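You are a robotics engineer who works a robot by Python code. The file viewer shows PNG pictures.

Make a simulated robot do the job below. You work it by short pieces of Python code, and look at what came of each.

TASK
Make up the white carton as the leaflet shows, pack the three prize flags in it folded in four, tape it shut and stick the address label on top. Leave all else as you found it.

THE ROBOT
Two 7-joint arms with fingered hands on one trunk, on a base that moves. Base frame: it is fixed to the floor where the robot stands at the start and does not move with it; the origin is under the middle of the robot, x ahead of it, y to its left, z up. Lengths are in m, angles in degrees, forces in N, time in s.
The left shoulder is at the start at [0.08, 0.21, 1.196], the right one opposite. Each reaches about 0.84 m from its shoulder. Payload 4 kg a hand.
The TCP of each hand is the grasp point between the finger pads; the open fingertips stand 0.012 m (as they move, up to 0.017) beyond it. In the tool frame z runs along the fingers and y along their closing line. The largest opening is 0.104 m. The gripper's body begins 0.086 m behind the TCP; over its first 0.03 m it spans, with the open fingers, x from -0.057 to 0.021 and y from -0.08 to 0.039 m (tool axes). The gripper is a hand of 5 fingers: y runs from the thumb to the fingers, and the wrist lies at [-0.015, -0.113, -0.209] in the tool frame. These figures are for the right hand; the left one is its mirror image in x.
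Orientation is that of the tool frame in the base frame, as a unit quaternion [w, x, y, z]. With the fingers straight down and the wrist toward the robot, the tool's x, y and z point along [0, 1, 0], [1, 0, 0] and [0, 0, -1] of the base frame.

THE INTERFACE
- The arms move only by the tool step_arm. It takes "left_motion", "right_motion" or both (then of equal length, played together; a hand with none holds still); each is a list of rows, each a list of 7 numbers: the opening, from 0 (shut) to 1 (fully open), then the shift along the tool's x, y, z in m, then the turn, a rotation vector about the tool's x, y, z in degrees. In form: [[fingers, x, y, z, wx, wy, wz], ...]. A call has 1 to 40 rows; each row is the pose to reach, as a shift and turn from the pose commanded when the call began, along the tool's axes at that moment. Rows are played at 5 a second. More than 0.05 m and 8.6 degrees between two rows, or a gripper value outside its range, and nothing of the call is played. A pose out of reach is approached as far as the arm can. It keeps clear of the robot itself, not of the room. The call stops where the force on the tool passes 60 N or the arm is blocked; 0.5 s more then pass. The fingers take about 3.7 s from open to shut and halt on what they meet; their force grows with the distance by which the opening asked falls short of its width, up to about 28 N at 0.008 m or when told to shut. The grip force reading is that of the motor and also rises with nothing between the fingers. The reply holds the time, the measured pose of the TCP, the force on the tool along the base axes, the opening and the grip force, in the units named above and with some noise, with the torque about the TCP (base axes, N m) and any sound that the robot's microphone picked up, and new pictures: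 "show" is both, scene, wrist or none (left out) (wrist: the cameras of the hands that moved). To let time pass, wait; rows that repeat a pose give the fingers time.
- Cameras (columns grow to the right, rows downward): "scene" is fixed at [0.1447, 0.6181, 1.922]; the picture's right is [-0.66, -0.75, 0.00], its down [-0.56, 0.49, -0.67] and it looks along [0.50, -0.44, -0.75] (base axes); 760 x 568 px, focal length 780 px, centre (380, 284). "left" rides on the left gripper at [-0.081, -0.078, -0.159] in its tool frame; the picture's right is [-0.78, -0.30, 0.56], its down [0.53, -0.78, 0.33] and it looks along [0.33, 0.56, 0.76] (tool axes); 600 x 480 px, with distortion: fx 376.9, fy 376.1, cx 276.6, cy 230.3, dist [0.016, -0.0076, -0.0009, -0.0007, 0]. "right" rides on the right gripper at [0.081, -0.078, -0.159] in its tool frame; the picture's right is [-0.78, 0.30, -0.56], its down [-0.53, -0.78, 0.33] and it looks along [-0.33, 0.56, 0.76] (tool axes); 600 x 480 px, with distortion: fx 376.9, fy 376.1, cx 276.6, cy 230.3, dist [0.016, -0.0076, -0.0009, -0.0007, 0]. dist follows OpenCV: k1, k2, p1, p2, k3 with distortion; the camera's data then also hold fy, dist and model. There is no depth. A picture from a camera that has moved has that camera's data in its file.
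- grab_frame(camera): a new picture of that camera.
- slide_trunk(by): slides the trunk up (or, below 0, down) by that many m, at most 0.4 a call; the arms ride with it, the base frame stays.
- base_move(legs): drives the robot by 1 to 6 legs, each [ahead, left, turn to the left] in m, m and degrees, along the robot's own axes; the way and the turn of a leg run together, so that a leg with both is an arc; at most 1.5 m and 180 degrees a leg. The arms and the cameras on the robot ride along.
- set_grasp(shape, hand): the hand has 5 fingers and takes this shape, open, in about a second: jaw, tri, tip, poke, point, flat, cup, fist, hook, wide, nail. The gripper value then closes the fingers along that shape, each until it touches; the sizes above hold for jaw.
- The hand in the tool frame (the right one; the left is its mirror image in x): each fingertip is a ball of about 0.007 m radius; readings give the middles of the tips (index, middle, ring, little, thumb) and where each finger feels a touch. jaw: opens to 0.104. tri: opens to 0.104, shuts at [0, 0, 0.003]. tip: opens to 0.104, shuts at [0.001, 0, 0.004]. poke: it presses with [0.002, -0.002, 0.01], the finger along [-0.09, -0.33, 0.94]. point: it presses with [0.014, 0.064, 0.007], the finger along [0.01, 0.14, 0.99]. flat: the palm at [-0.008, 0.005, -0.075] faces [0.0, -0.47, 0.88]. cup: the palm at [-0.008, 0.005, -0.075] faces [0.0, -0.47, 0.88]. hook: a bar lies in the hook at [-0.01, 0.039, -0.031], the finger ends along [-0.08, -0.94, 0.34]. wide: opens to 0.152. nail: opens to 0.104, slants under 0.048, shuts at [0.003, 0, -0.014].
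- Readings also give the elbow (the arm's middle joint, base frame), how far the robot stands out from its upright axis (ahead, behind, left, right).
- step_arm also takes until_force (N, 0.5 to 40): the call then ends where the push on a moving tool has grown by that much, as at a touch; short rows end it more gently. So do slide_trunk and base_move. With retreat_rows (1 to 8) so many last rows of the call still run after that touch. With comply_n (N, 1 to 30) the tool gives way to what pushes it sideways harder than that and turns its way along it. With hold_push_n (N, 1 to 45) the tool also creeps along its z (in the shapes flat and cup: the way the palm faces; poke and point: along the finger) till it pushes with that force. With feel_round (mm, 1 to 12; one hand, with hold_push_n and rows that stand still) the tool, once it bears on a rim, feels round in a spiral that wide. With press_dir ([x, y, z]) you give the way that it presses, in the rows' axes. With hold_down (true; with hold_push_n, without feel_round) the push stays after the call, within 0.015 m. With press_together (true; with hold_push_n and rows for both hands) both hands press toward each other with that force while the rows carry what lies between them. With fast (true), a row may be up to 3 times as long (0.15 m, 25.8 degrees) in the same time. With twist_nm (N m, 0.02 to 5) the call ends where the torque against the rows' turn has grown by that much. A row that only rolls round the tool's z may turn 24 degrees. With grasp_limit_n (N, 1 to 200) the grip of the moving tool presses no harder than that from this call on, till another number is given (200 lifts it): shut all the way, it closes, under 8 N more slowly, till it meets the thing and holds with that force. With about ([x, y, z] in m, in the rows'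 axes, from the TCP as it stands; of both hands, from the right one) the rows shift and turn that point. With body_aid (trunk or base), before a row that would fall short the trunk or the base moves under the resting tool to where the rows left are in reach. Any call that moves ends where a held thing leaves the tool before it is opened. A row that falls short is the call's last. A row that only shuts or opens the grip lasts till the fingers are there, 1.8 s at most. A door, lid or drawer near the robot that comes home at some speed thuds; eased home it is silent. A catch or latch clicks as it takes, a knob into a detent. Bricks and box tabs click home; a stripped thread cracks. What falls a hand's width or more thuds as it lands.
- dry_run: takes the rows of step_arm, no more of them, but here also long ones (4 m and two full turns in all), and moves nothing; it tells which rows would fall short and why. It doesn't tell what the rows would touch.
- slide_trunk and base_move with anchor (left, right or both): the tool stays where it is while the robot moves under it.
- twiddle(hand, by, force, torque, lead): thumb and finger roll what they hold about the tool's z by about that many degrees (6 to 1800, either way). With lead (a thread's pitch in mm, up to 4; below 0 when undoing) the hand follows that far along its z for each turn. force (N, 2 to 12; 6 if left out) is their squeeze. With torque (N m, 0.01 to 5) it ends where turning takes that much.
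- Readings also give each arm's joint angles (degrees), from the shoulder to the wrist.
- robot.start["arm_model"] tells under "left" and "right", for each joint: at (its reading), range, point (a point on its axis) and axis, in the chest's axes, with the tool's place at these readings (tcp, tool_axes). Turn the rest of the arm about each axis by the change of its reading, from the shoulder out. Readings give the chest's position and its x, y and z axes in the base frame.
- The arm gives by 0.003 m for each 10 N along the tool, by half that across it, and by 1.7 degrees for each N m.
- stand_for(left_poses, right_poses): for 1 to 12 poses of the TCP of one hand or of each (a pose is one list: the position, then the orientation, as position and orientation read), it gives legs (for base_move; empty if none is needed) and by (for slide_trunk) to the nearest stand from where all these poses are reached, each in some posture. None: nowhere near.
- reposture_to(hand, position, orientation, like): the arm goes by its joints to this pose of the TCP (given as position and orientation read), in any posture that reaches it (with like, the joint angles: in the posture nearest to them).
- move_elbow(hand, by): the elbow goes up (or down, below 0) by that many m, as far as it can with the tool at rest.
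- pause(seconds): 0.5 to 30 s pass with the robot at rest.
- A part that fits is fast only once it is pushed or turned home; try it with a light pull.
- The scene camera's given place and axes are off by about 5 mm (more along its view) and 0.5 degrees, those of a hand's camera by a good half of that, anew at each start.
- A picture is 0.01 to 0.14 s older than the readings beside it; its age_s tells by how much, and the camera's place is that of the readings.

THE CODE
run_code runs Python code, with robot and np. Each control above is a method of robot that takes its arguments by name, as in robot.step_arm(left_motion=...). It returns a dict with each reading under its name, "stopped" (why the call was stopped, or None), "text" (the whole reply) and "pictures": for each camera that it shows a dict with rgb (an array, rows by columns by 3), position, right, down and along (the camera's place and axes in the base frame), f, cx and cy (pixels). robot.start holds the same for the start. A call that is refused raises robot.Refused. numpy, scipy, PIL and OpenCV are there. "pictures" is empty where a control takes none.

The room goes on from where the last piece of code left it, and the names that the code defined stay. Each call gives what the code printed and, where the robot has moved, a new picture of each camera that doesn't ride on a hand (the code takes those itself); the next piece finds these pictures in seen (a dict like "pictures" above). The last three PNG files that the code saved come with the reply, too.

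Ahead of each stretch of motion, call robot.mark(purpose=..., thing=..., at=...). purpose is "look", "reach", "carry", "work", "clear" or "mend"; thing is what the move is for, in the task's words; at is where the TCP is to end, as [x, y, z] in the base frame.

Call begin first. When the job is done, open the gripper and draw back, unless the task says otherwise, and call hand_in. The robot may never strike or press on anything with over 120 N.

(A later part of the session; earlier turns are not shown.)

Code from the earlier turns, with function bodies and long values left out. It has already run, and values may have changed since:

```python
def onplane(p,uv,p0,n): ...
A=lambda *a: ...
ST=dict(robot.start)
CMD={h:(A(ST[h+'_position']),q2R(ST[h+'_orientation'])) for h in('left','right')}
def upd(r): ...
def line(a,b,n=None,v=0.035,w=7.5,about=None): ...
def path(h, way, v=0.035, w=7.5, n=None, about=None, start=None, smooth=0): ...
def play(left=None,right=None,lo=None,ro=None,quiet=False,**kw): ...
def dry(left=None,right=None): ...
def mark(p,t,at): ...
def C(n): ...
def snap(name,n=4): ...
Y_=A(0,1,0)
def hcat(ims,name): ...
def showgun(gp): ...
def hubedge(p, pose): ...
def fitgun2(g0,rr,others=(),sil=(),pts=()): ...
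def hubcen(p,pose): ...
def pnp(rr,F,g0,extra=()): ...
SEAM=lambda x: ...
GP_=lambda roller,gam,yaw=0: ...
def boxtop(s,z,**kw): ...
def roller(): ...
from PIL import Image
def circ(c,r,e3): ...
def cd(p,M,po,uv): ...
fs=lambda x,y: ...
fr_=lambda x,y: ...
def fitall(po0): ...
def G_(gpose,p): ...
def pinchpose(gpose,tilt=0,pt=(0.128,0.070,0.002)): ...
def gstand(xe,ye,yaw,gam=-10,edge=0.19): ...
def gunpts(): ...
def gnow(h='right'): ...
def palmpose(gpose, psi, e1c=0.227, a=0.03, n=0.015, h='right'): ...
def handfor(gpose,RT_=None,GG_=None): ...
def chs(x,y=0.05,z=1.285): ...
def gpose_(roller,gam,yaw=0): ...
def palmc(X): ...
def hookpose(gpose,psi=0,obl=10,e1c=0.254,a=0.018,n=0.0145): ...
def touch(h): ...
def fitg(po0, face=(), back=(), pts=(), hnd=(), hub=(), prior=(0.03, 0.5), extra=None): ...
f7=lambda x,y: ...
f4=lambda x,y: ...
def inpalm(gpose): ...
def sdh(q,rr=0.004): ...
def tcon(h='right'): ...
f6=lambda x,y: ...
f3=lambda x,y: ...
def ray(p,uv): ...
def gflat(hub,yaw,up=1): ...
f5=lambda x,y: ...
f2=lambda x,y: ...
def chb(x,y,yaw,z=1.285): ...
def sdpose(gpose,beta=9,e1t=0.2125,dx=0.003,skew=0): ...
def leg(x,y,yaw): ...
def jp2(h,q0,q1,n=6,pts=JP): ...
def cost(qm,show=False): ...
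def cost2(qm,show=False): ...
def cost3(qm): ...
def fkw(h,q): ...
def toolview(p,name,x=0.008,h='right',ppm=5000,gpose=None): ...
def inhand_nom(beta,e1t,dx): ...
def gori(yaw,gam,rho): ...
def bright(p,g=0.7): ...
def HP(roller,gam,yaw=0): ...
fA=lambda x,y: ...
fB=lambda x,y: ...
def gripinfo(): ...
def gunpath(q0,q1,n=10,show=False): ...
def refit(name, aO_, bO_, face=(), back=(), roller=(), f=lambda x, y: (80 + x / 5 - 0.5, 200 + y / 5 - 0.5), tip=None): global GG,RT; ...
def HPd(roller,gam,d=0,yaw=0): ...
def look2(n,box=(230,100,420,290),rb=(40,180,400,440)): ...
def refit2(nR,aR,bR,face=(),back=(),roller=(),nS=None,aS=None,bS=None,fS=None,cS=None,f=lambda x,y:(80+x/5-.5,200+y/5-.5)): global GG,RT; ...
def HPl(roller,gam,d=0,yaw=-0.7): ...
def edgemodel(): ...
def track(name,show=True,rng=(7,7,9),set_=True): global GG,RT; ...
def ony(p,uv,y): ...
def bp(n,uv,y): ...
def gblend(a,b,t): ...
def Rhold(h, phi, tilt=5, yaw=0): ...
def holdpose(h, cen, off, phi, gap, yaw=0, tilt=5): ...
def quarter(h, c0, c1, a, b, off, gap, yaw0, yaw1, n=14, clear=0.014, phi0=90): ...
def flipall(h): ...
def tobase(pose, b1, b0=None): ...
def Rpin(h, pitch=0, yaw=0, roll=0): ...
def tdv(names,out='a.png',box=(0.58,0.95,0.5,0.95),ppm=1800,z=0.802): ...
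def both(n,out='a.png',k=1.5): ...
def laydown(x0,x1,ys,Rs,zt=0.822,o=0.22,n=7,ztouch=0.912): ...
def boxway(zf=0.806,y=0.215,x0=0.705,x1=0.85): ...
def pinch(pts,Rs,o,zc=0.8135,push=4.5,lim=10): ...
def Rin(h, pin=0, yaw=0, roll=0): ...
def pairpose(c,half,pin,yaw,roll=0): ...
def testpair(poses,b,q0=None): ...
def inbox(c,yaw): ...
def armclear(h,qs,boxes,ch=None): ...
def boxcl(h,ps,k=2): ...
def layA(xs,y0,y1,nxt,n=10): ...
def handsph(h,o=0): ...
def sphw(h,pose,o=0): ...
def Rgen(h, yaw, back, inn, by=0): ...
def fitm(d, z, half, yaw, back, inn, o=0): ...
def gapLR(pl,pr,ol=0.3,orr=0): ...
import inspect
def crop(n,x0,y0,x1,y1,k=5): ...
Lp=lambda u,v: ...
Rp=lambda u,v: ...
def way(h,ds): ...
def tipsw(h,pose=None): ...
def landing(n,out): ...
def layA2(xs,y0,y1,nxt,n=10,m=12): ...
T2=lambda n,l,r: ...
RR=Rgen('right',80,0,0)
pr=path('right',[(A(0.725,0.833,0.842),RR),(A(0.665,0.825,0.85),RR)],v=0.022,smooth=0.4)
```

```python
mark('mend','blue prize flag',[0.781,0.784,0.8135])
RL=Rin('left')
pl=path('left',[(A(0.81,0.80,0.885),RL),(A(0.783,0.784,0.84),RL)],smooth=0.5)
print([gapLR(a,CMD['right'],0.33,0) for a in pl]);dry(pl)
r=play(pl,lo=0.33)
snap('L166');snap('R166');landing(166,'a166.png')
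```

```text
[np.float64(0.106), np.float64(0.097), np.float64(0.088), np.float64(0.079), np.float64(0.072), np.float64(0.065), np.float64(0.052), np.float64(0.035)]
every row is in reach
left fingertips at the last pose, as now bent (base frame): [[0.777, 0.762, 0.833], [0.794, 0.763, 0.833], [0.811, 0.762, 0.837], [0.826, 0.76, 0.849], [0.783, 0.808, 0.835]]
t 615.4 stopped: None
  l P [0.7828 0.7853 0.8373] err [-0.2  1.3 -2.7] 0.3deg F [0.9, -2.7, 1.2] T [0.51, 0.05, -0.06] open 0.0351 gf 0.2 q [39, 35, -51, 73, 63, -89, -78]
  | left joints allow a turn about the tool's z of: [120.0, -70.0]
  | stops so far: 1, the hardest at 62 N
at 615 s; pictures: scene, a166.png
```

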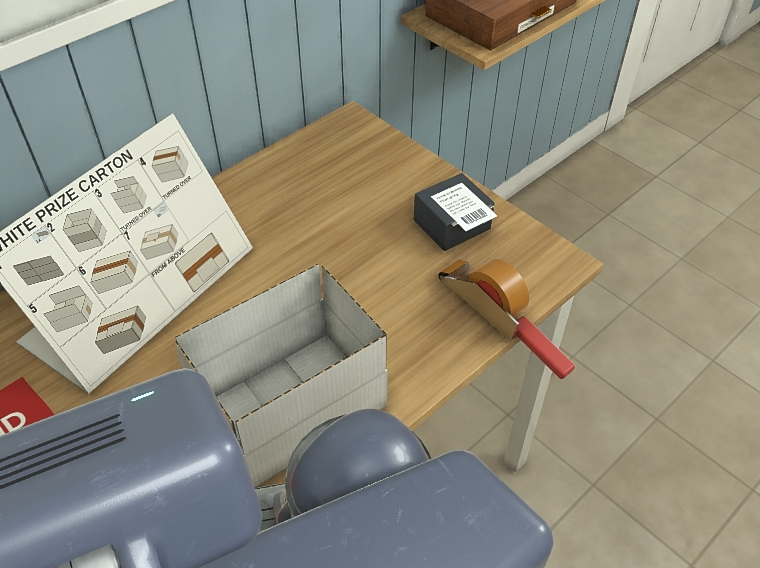

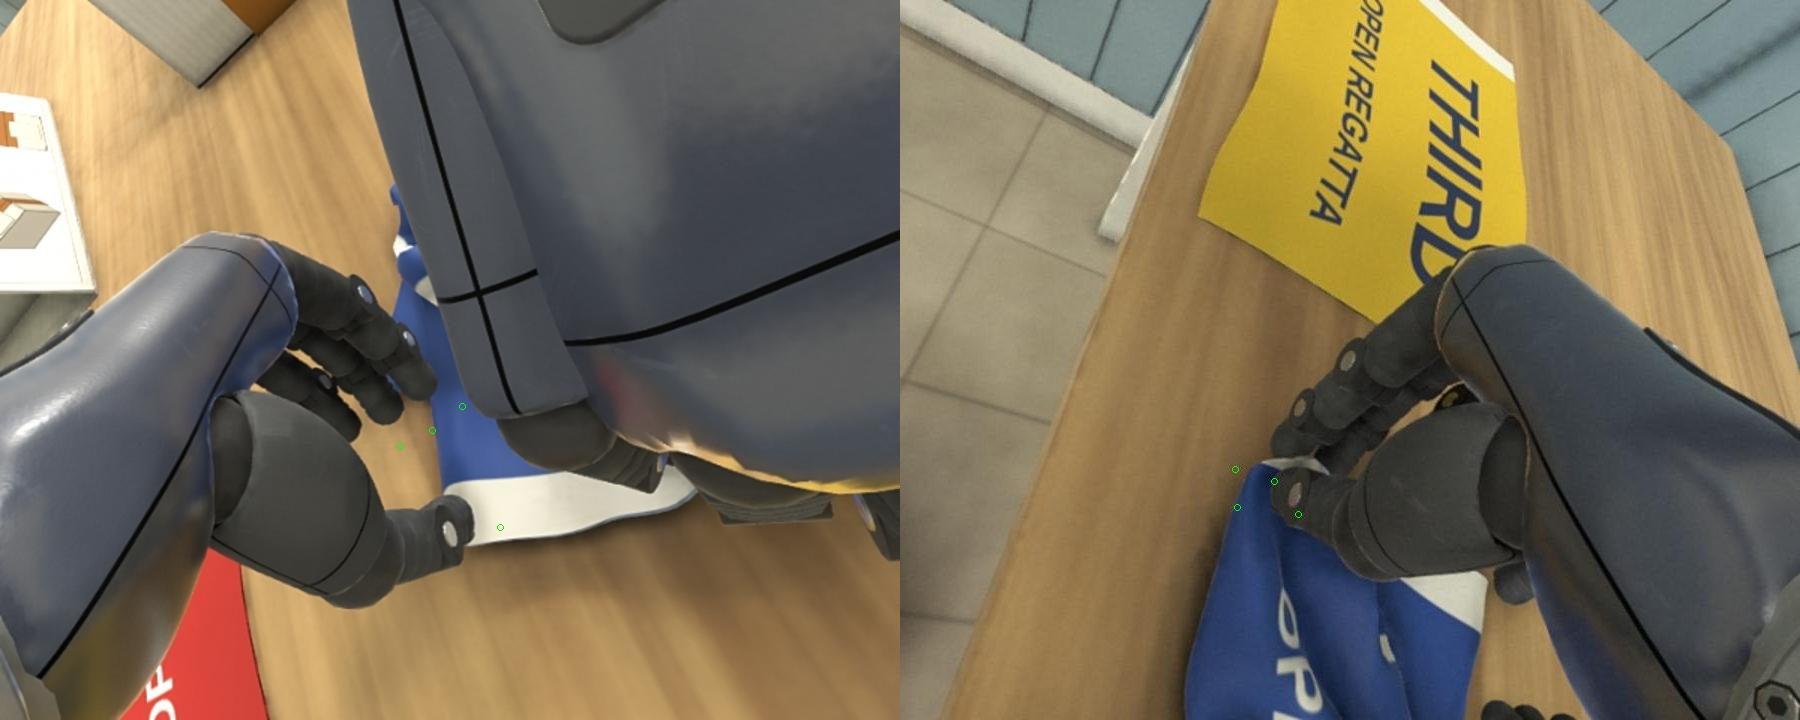

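```python
r=pinch({'left':(0.782,0.787)},{'left':RL},0.29)
snap('L167')
mark('mend','blue prize flag',[0.755,0.81,0.89])
pl=path('left',[(A(0.79,0.787,0.845),RL),(A(0.835,0.79,0.885),RL)],n=5,smooth=0.4)
pr=path('right',[(A(0.668,0.81,0.885),Rin('right'))],n=5)
print([gapLR(a,b,0,0) for a,b in zip(pl,pr)])
r=play(pl,pr,lo=0,ro=0)
snap('L168');snap('R168');hcat([Image.fromarray(C(n)['rgb']) for n in('L167','L168','R168')],'a168.png')
```

```text
t 617.4 stopped: None
  l P [0.7817 0.7876 0.8119] err [-0.3  0.6 -1.6] 0.3deg F [2.6, -2.1, 2.9] T [0.46, 0.34, -0.08] open 0.018 gf 9.8 q [39, 33, -51, 69, 62, -86, -82]
  | left_mean force: [2.61, -2.15, 4.58]
  | right_mean force: [0.8, -0.22, 0.38]
  | left joints allow a turn about the tool's z of: [110.0, -60.0]
  | stops so far: 1, the hardest at 62 N
left [[-0.0056, 0.0123, 0.0023], [0.0108, 0.0143, 0.0028], [0.0283, 0.0137, -0.0002], [0.0428, 0.0156, -0.0118], [-0.0018, -0.0055, -0.0013]]
[np.float64(0.026), np.float64(0.035), np.float64(0.042), np.float64(0.051), np.float64(0.061)]
t 619.0 stopped: None
  l P [0.8342 0.7898 0.8845] err [-0.8 -0.2 -0.5] 0.4deg F [-3.7, -0.7, 1.5] T [0.34, 0.0, -0.14] open 0.0049 gf 10.2 q [31, 46, -45, 64, 68, -91, -77]
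  r P [0.6701 0.8093 0.884 ] err [ 2.1 -0.7 -1. ] 0.3deg F [4.2, -0.3, -1.1] T [-0.25, 0.12, 0.01] open 0.0 gf 10.4 q [-10, 37, -51, 80, 46, -70, -27]
  | left joints allow a turn about the tool's z of: [100.0, -100.0]
  | right joints allow a turn about the tool's z of: [120.0, -90.0]
  | stops so far: 1, the hardest at 62 N
at 619 s; pictures: scene, a168.png
```

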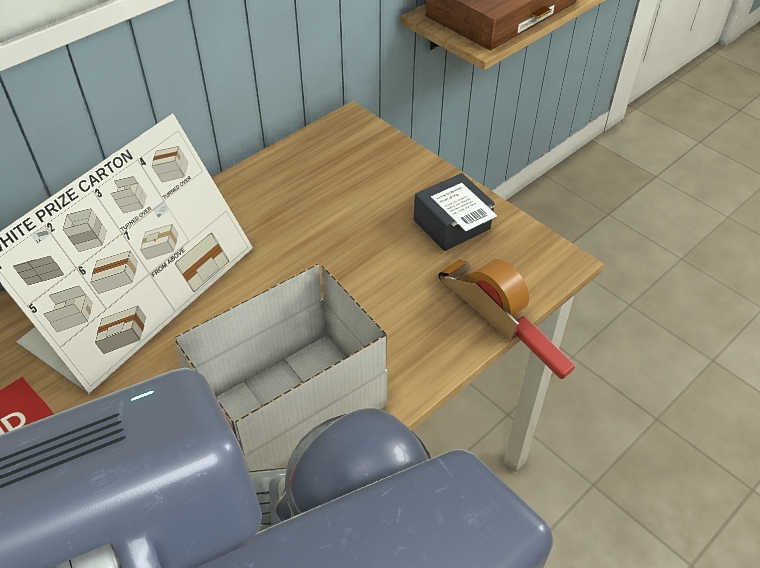

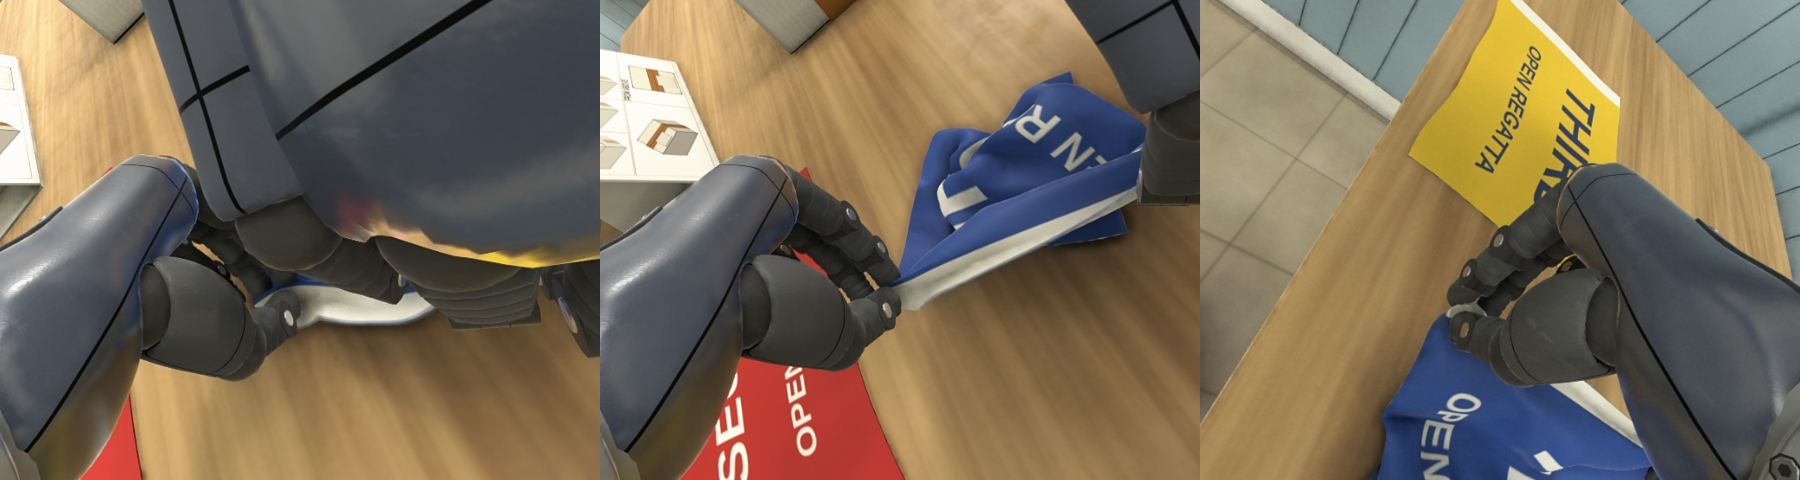

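```python
mark('mend','blue prize flag',[0.755,0.79,1.125])
pl=path('left',[(A(0.833,0.785,0.93),RL),(A(0.835,0.78,1.125),RL)],n=9,smooth=0.4)
pr=path('right',[(A(0.672,0.80,0.93),Rin('right')),(A(0.674,0.79,1.135),Rin('right'))],n=9,smooth=0.4)
dry(pl,pr)
r=play(pl,pr,lo=0,ro=0)
r=upd(robot.pause(seconds=1.0))
snap('L169');snap('R169');both(169,'a169.png')
```

```text
every row is in reach
left fingertips at the last pose, as now bent (base frame): [[0.829, 0.77, 1.121], [0.846, 0.774, 1.122], [0.863, 0.775, 1.125], [0.878, 0.774, 1.137], [0.833, 0.783, 1.124]]
right fingertips at the last pose, as now bent (base frame): [[0.669, 0.792, 1.129], [0.687, 0.795, 1.128], [0.702, 0.788, 1.133], [0.718, 0.791, 1.145], [0.676, 0.779, 1.13]]
t 622.2 stopped: None
  l P [0.835  0.7801 1.1241] err [ 0.   0.1 -0.9] 0.3deg F [0.2, -3.7, 0.1] T [0.56, 0.21, -0.11] open 0.0049 gf 9.8 q [31, 75, -46, 70, 91, -103, -52]
  r P [0.675  0.7893 1.1334] err [ 1.  -0.7 -1.6] 0.4deg F [0.8, 0.1, -0.7] T [-0.2, -0.07, -0.13] open 0.0 gf 10.2 q [-14, 67, -38, 87, 63, -99, -9]
  | left joints allow a turn about the tool's z of: [50.0, -100.0]
  | right joints allow a turn about the tool's z of: [120.0, -90.0]
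  | stops so far: 1, the hardest at 62 N
at 624 s; pictures: scene, a169.png
```

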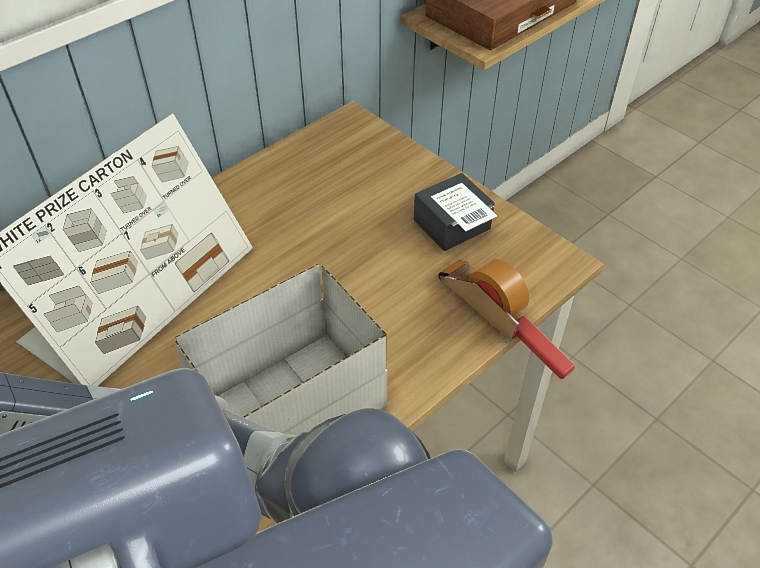

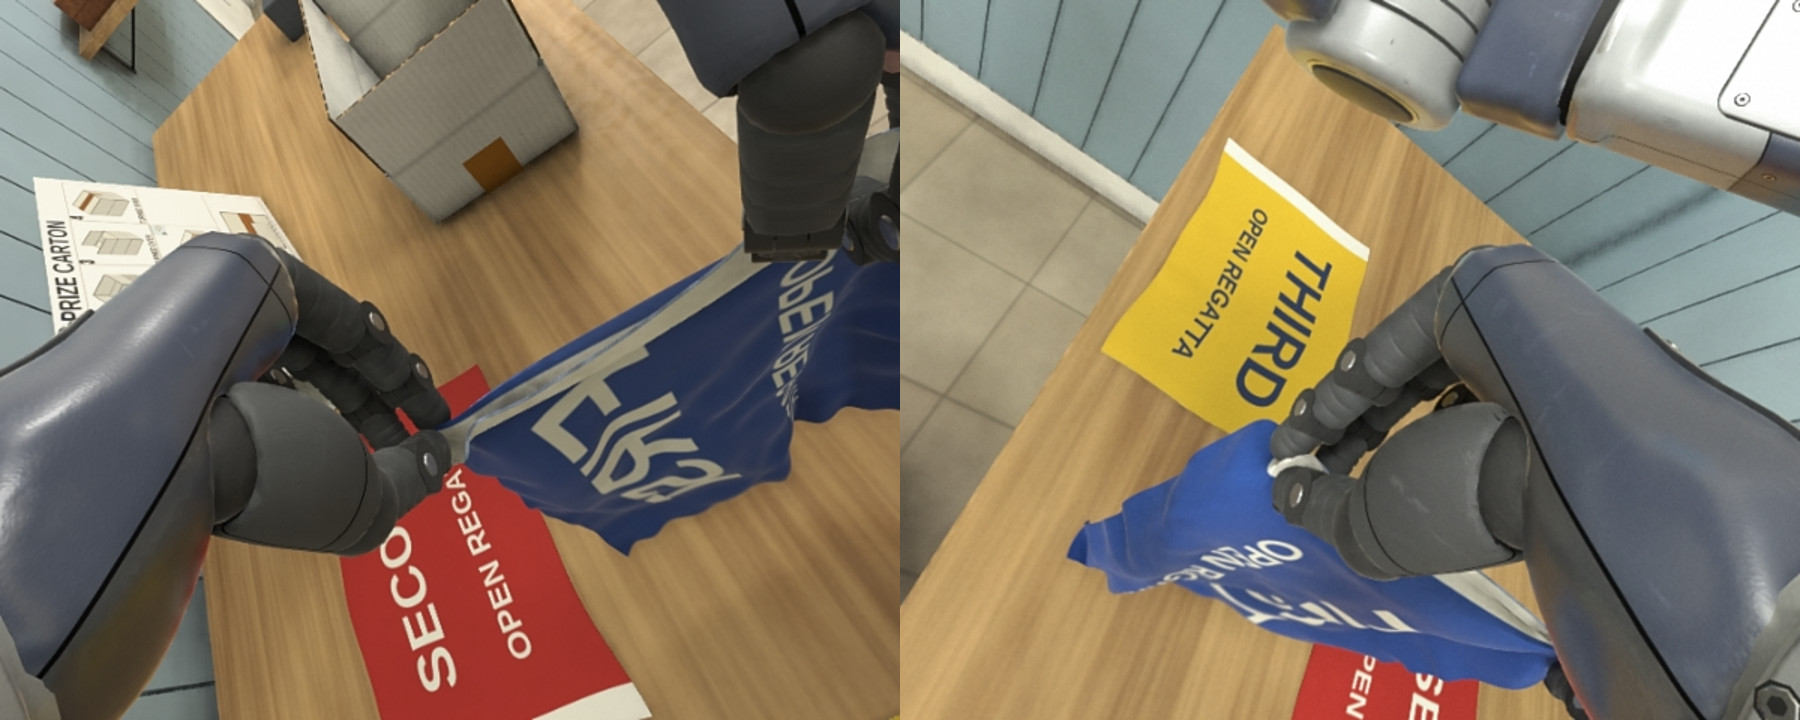

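```python
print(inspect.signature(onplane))
print(onplane(C('L169'),(628/1.5,555/1.5),A(0,0.78,0),Y_) , onplane(C('R169'),((1068-900)/1.5,555/1.5),A(0,0.79,0),Y_),onplane(C('L169'),(790/1.5,478/1.5),A(0,0.785,0),Y_))
```

```text
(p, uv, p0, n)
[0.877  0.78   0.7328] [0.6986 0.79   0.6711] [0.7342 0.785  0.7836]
at 624 s; pictures: none, as the robot has not moved
```

```python
mark('work','blue prize flag',[0.755,0.625,0.95])
def zway(h,pts):
    x={'left':0.835,'right':0.674}[h];dz={'left':0,'right':0.008}[h];dy={'left':0,'right':0.003}[h]
    return [(A(x,y+dy,z+dz),Rin(h)) for y,z in pts]
pts=[(0.81,1.105),(0.785,1.075),(0.625,0.95)]
pl=path('left',zway('left',pts),n=11,smooth=0.4);pr=path('right',zway('right',pts),n=11,smooth=0.4)
print(boxcl('right',pr));dry(pl,pr)
r=play(pl,pr,lo=0,ro=0)
snap('L170');snap('R170');both(170,'a170.png');tdv(['L170','R170'],'t170.png',box=(0.60,0.92,0.56,0.90),ppm=2400)
```

```text
(20, np.float64(0.0), np.float64(0.097), array([ 29.,  36., -61., 107.,  61., -92., -36.]))
every row is in reach
left fingertips at the last pose, as now bent (base frame): [[0.829, 0.614, 0.946], [0.846, 0.618, 0.947], [0.863, 0.62, 0.95], [0.878, 0.619, 0.962], [0.834, 0.628, 0.949]]
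right fingertips at the last pose, as now bent (base frame): [[0.669, 0.63, 0.952], [0.687, 0.633, 0.951], [0.702, 0.626, 0.956], [0.718, 0.629, 0.968], [0.676, 0.617, 0.953]]
t 627.1 stopped: None
  l P [0.835  0.6252 0.9498] err [ 0.   0.2 -0.2] 0.3deg F [-0.8, -1.6, 1.0] T [0.35, -0.02, -0.12] open 0.0049 gf 9.7 q [16, 58, -57, 67, 76, -79, -52]
  r P [0.6746 0.6266 0.9556] err [ 0.6 -1.4 -2.4] 0.4deg F [1.1, -0.3, 0.6] T [-0.35, 0.08, 0.01] open 0.0 gf 9.8 q [20, 29, -48, 107, 54, -98, -40]
  | left joints allow a turn about the tool's z of: [70.0, -110.0]
  | right joints allow a turn about the tool's z of: [100.0, -170.0]
  | stops so far: 1, the hardest at 62 N
at 627 s; pictures: scene, a170.png, t.png, t170.png
```

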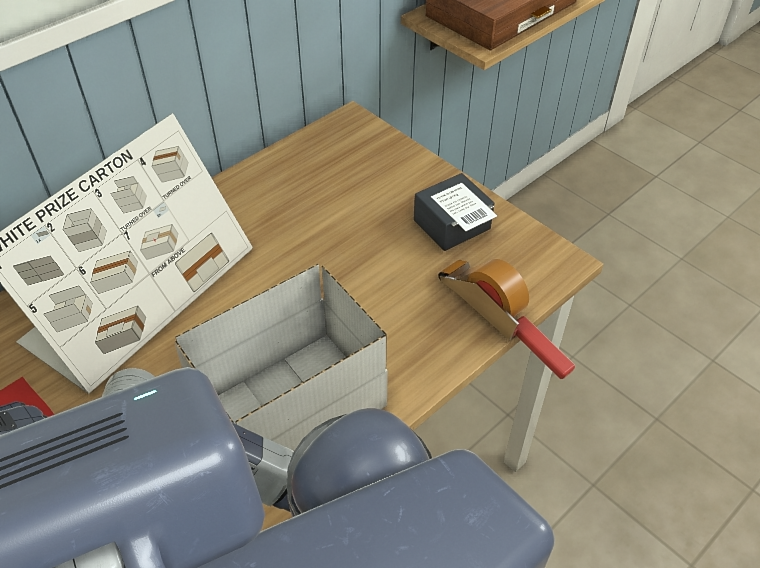

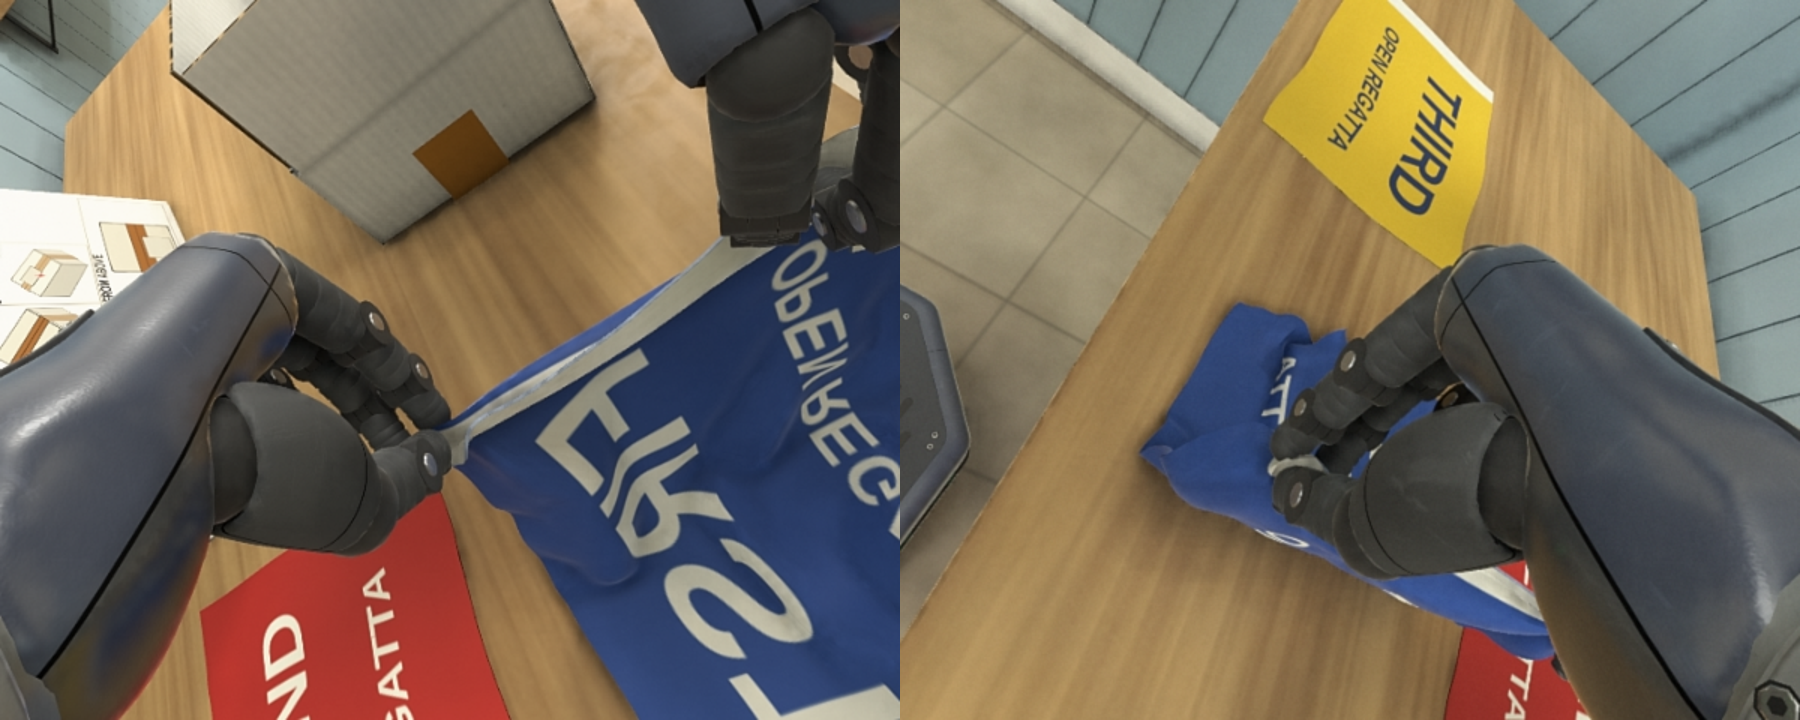

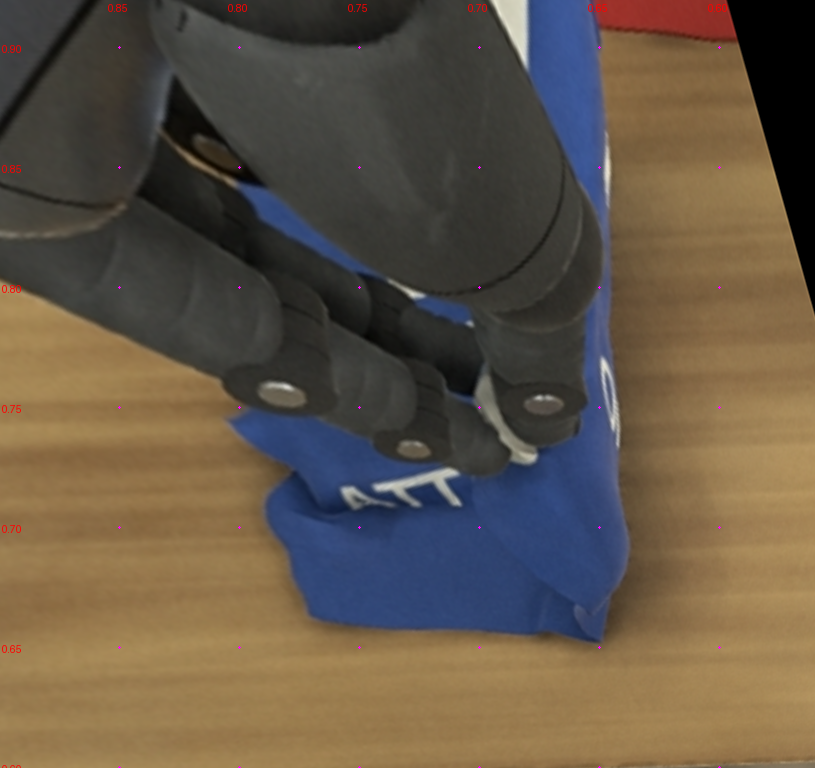

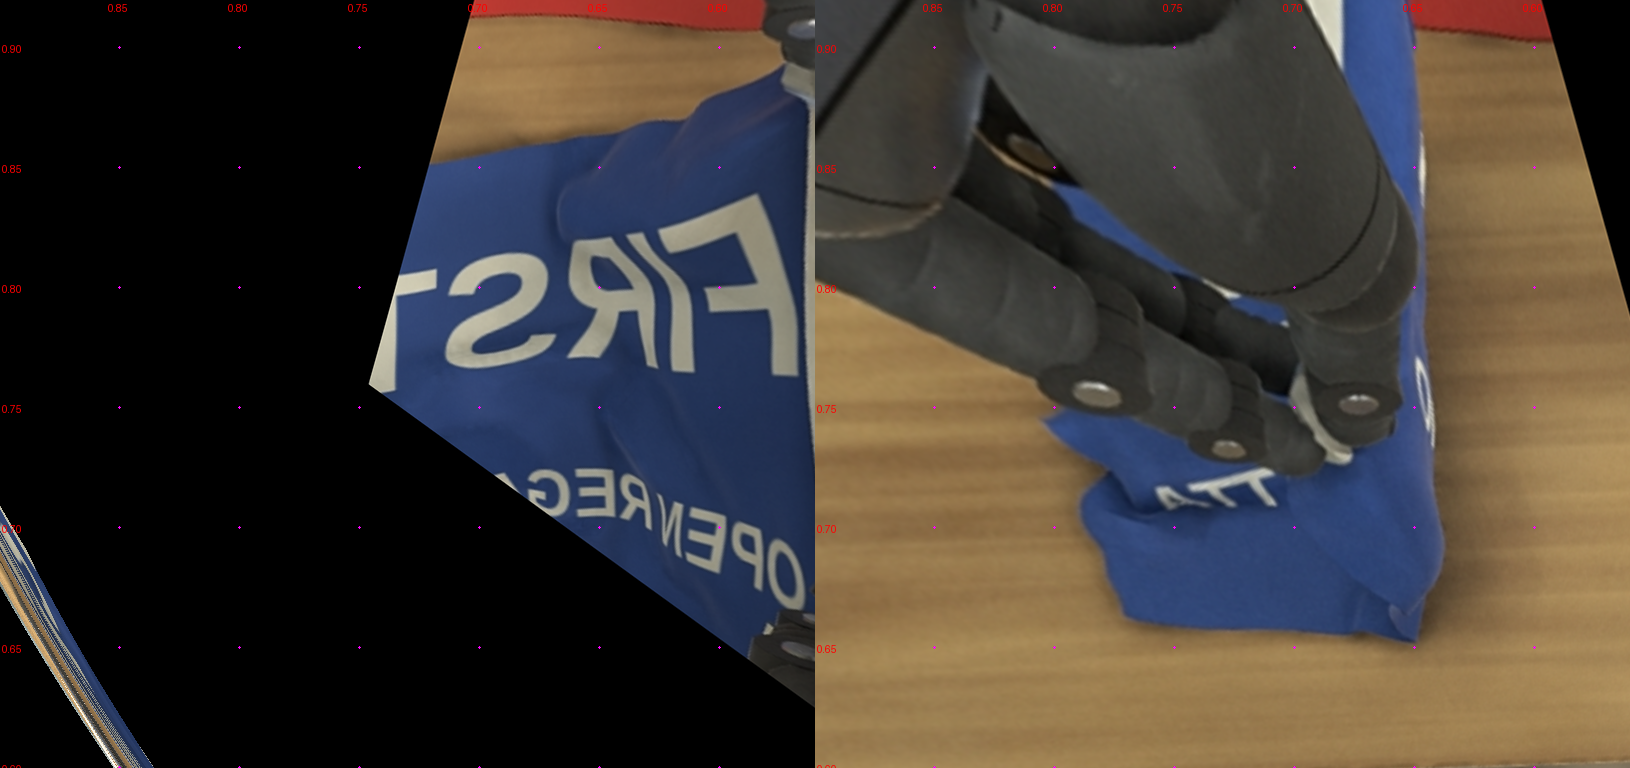

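```python
mark('work','blue prize flag',[0.755,0.768,0.825])
al=path('left',[(A(0.835,y,z),RL) for y,z in((0.64,0.932),(0.69,0.912),(0.735,0.872),(0.764,0.824))],n=8,smooth=0.4)
ar=path('right',[(A(0.673,y,z),Rin('right')) for y,z in((0.643,0.94),(0.697,0.918),(0.746,0.876),(0.777,0.824))],n=8,smooth=0.4)
bl=path('left',[(A(0.835,0.768,0.862),RL),(A(0.82,0.80,0.90),Rgen('left',60,0,0)),(A(0.76,0.80,0.91),Rgen('left',15,0,0))],start=al[-1],n=12,smooth=0.5)
br=path('right',[(A(0.673,0.781,0.862),Rin('right')),(A(0.68,0.68,0.91),Rgen('right',75,0,0)),(A(0.75,0.59,0.92),Rgen('right',42,0,0))],start=ar[-1],n=12,smooth=0.5)
PL=al+[al[-1]]+bl;PR=ar+[ar[-1]]+br;oo=[0]*8+[0.25]*13
print([gapLR(a,b,0.25,0.25) for a,b in zip(PL,PR)]);dry(PL,PR)
r=play(PL,PR,lo=oo,ro=oo)
snap('L171');snap('R171');both(171,'a171.png');tdv(['L171','R171'],'t171.png',box=(0.60,0.92,0.56,0.88),ppm=2400)
```

```text
[np.float64(0.065), np.float64(0.064), np.float64(0.064), np.float64(0.063), np.float64(0.063), np.float64(0.063), np.float64(0.063), np.float64(0.064), np.float64(0.064), np.float64(0.07), np.float64(0.07), np.float64(0.068), np.float64(0.071), np.float64(0.081), np.float64(0.089), np.float64(0.093), np.float64(0.102), np.float64(0.11), np.float64(0.115), np.float64(0.115), np.float64(0.104)]
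every row is in reach
left fingertips at the last pose, as now bent (base frame): [[0.769, 0.792, 0.906], [0.769, 0.809, 0.907], [0.772, 0.826, 0.91], [0.778, 0.84, 0.922], [0.757, 0.8, 0.909]]
right fingertips at the last pose, as now bent (base frame): [[0.749, 0.596, 0.914], [0.763, 0.584, 0.913], [0.768, 0.568, 0.918], [0.781, 0.559, 0.93], [0.744, 0.582, 0.915]]
t 633.3 stopped: None
  l P [0.7599 0.8    0.9094] err [-0.1  0.  -0.6] 0.3deg F [1.4, -1.7, -1.2] T [0.21, 0.21, 0.02] open 0.0255 gf 0.0 q [61, 15, -68, 114, 16, -81, 0]
  r P [0.7505 0.5889 0.9179] err [ 0.5 -1.1 -2.1] 0.5deg F [-0.2, -0.1, -0.6] T [-0.16, -0.01, -0.01] open 0.027 gf 0.1 q [21, 18, -43, 107, 23, -84, -11]
  | left joints allow a turn about the tool's z of: [200.0, -70.0]
  | right joints allow a turn about the tool's z of: [80.0, -190.0]
  | stops so far: 1, the hardest at 62 N
at 633 s; pictures: scene, a171.png, t.png, t171.png
```

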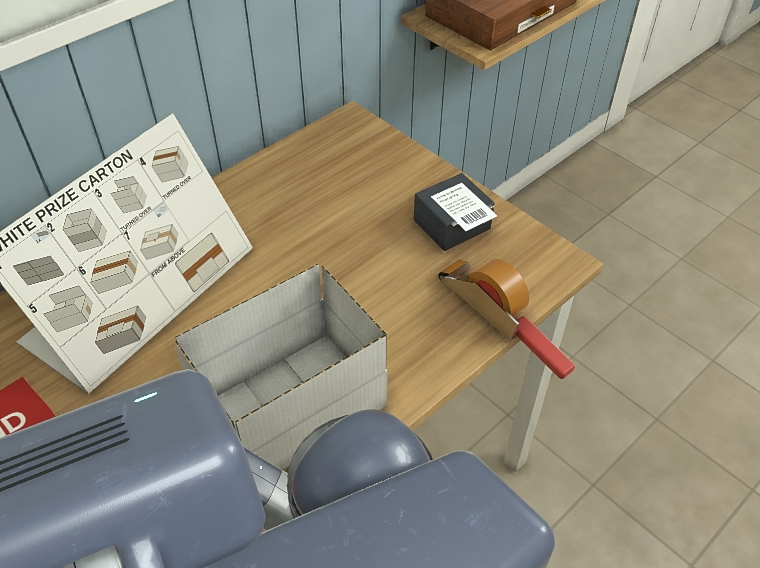

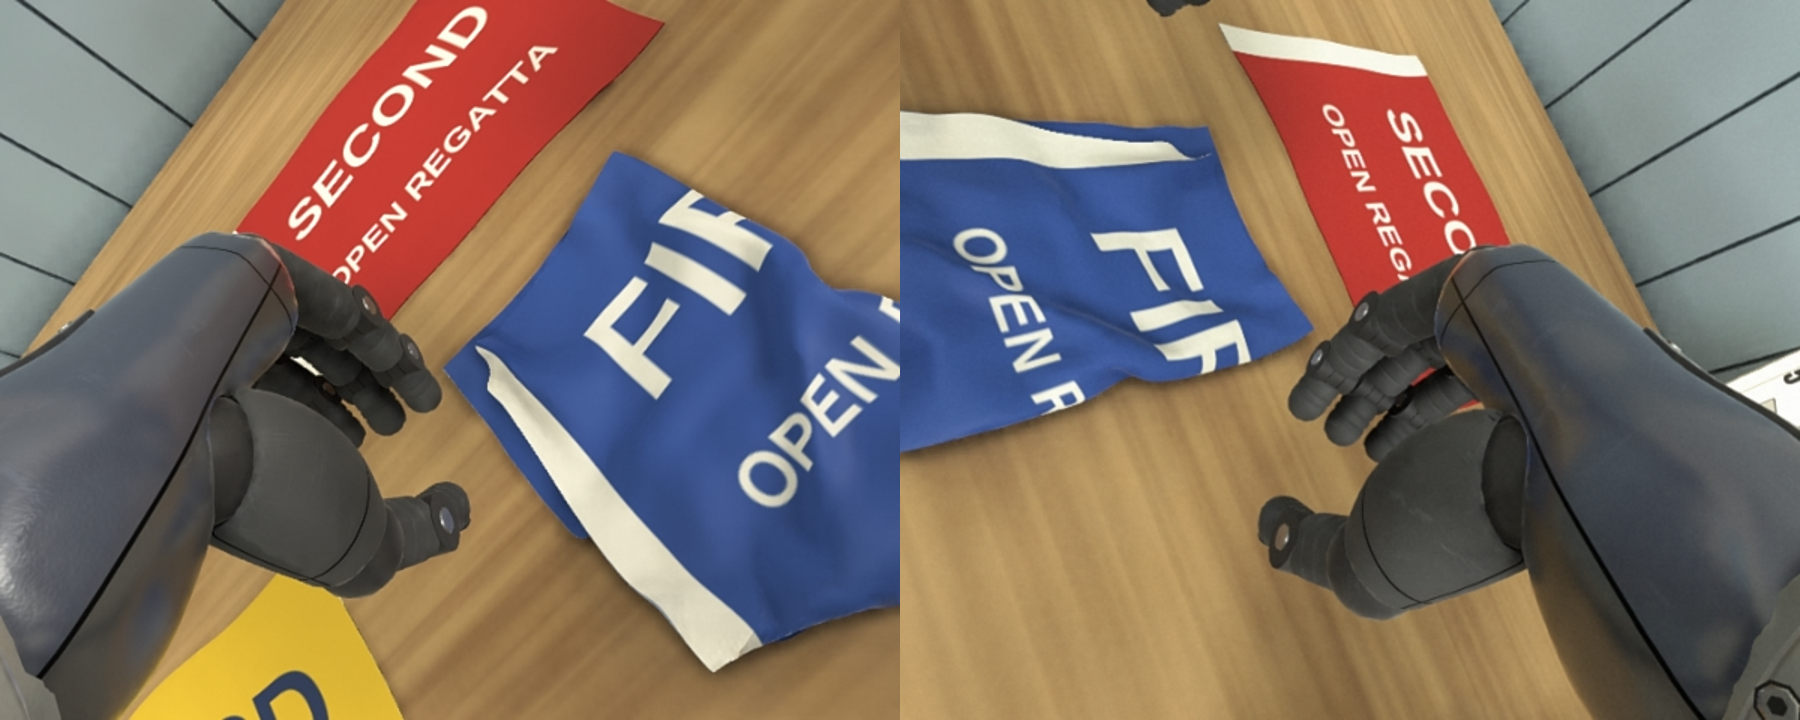

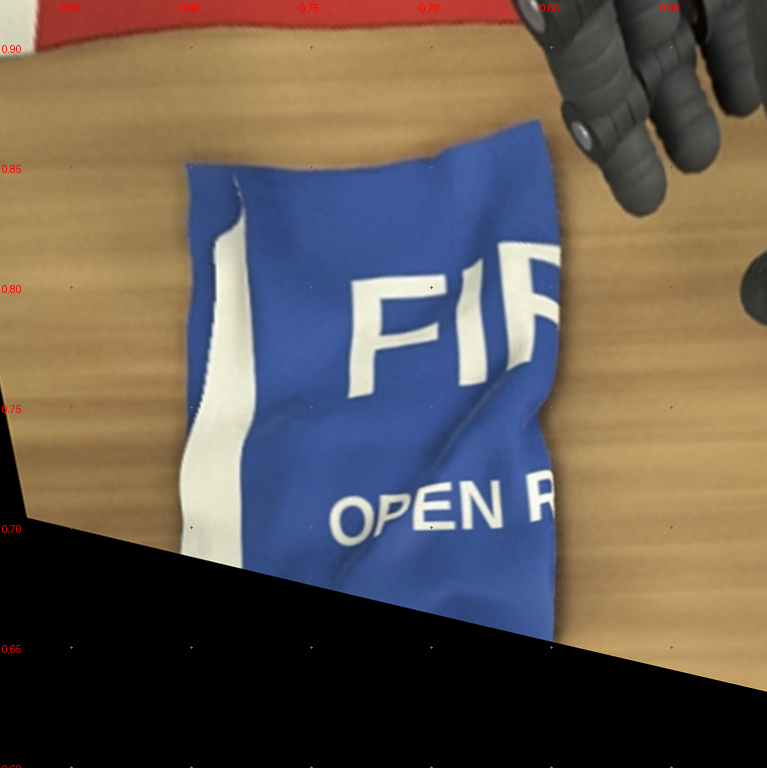

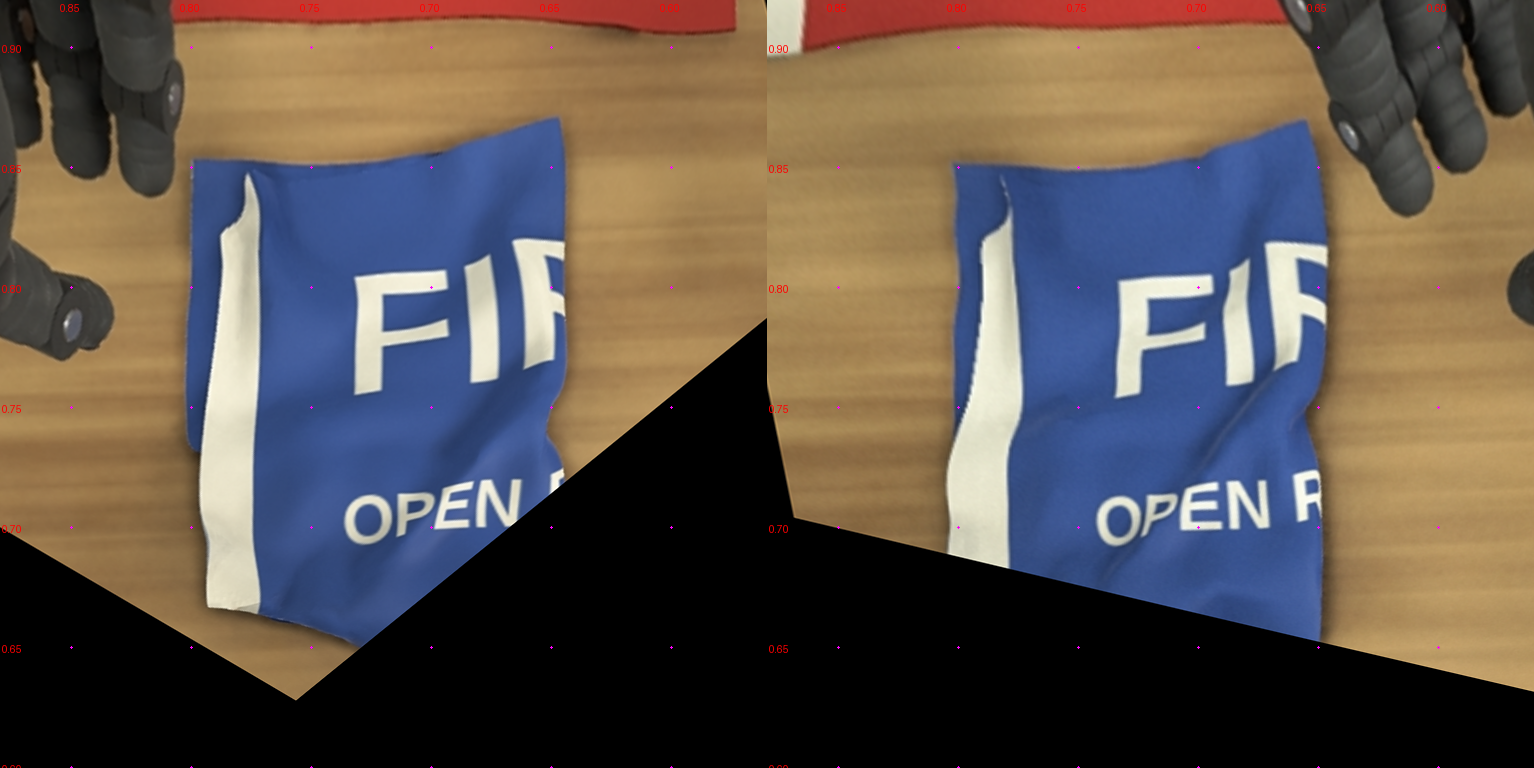

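```python
def pinchw(h,xy,R,o,zc=0.8135,push=5.5,lim=10):
    dn=line(CMD[h],(A(xy[0],xy[1],zc),R),n=2)
    k=lambda p:(p,None) if h=='left' else (None,p)
    play(*k(dn),lo=o,ro=o,quiet=True)
    r=play(*k([CMD[h]]*4),lo=[o,o,0,0],ro=[o,o,0,0],hold_push_n=push,grasp_limit_n=lim)
    print(h,ST[h+'_fingertips']);return r
mark('reach','blue prize flag',[0.743,0.765,0.8135])
RL=Rgen('left',5,0,0)
pl=path('left',[(A(0.745,0.77,0.87),RL),(A(0.743,0.765,0.84),RL)],n=4,smooth=0.4)
dry(pl)
r=play(pl,lo=[0.4,0.5,0.6,0.6],quiet=True)
r=pinchw('left',(0.743,0.765),RL,0.6)
snap('L172');snap('R172');both(172,'a172.png');tdv(['L172','R172'],'t172.png',box=(0.60,0.92,0.56,0.88),ppm=2400)
```

```text
every row is in reach
left fingertips at the last pose, as now bent (base frame): [[0.762, 0.758, 0.836], [0.764, 0.774, 0.836], [0.766, 0.79, 0.84], [0.769, 0.805, 0.852], [0.722, 0.767, 0.837]]
t 639.9 stopped: None
  l P [0.743  0.765  0.8139] err [0.  0.  0.4] 0.3deg F [0.9, -2.0, 5.1] T [0.26, -0.04, 0.14] open 0.0 gf 10.5 q [63, -14, -64, 104, -8, -61, -7]
  | left_mean force: [-0.14, -2.2, 5.36]
  | right_mean force: [-0.46, 0.72, 0.11]
  | left joints allow a turn about the tool's z of: [220.0, -90.0]
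  | stops so far: 1, the hardest at 62 N
left [[-0.0061, 0.0037, 0.0048], [0.0107, 0.0038, 0.0039], [0.0281, -0.0006, 0.0004], [0.0424, 0.0023, -0.0122], [0.0, -0.0121, 0.0029]]
at 640 s; pictures: scene, a172.png, t.png, t172.png
```

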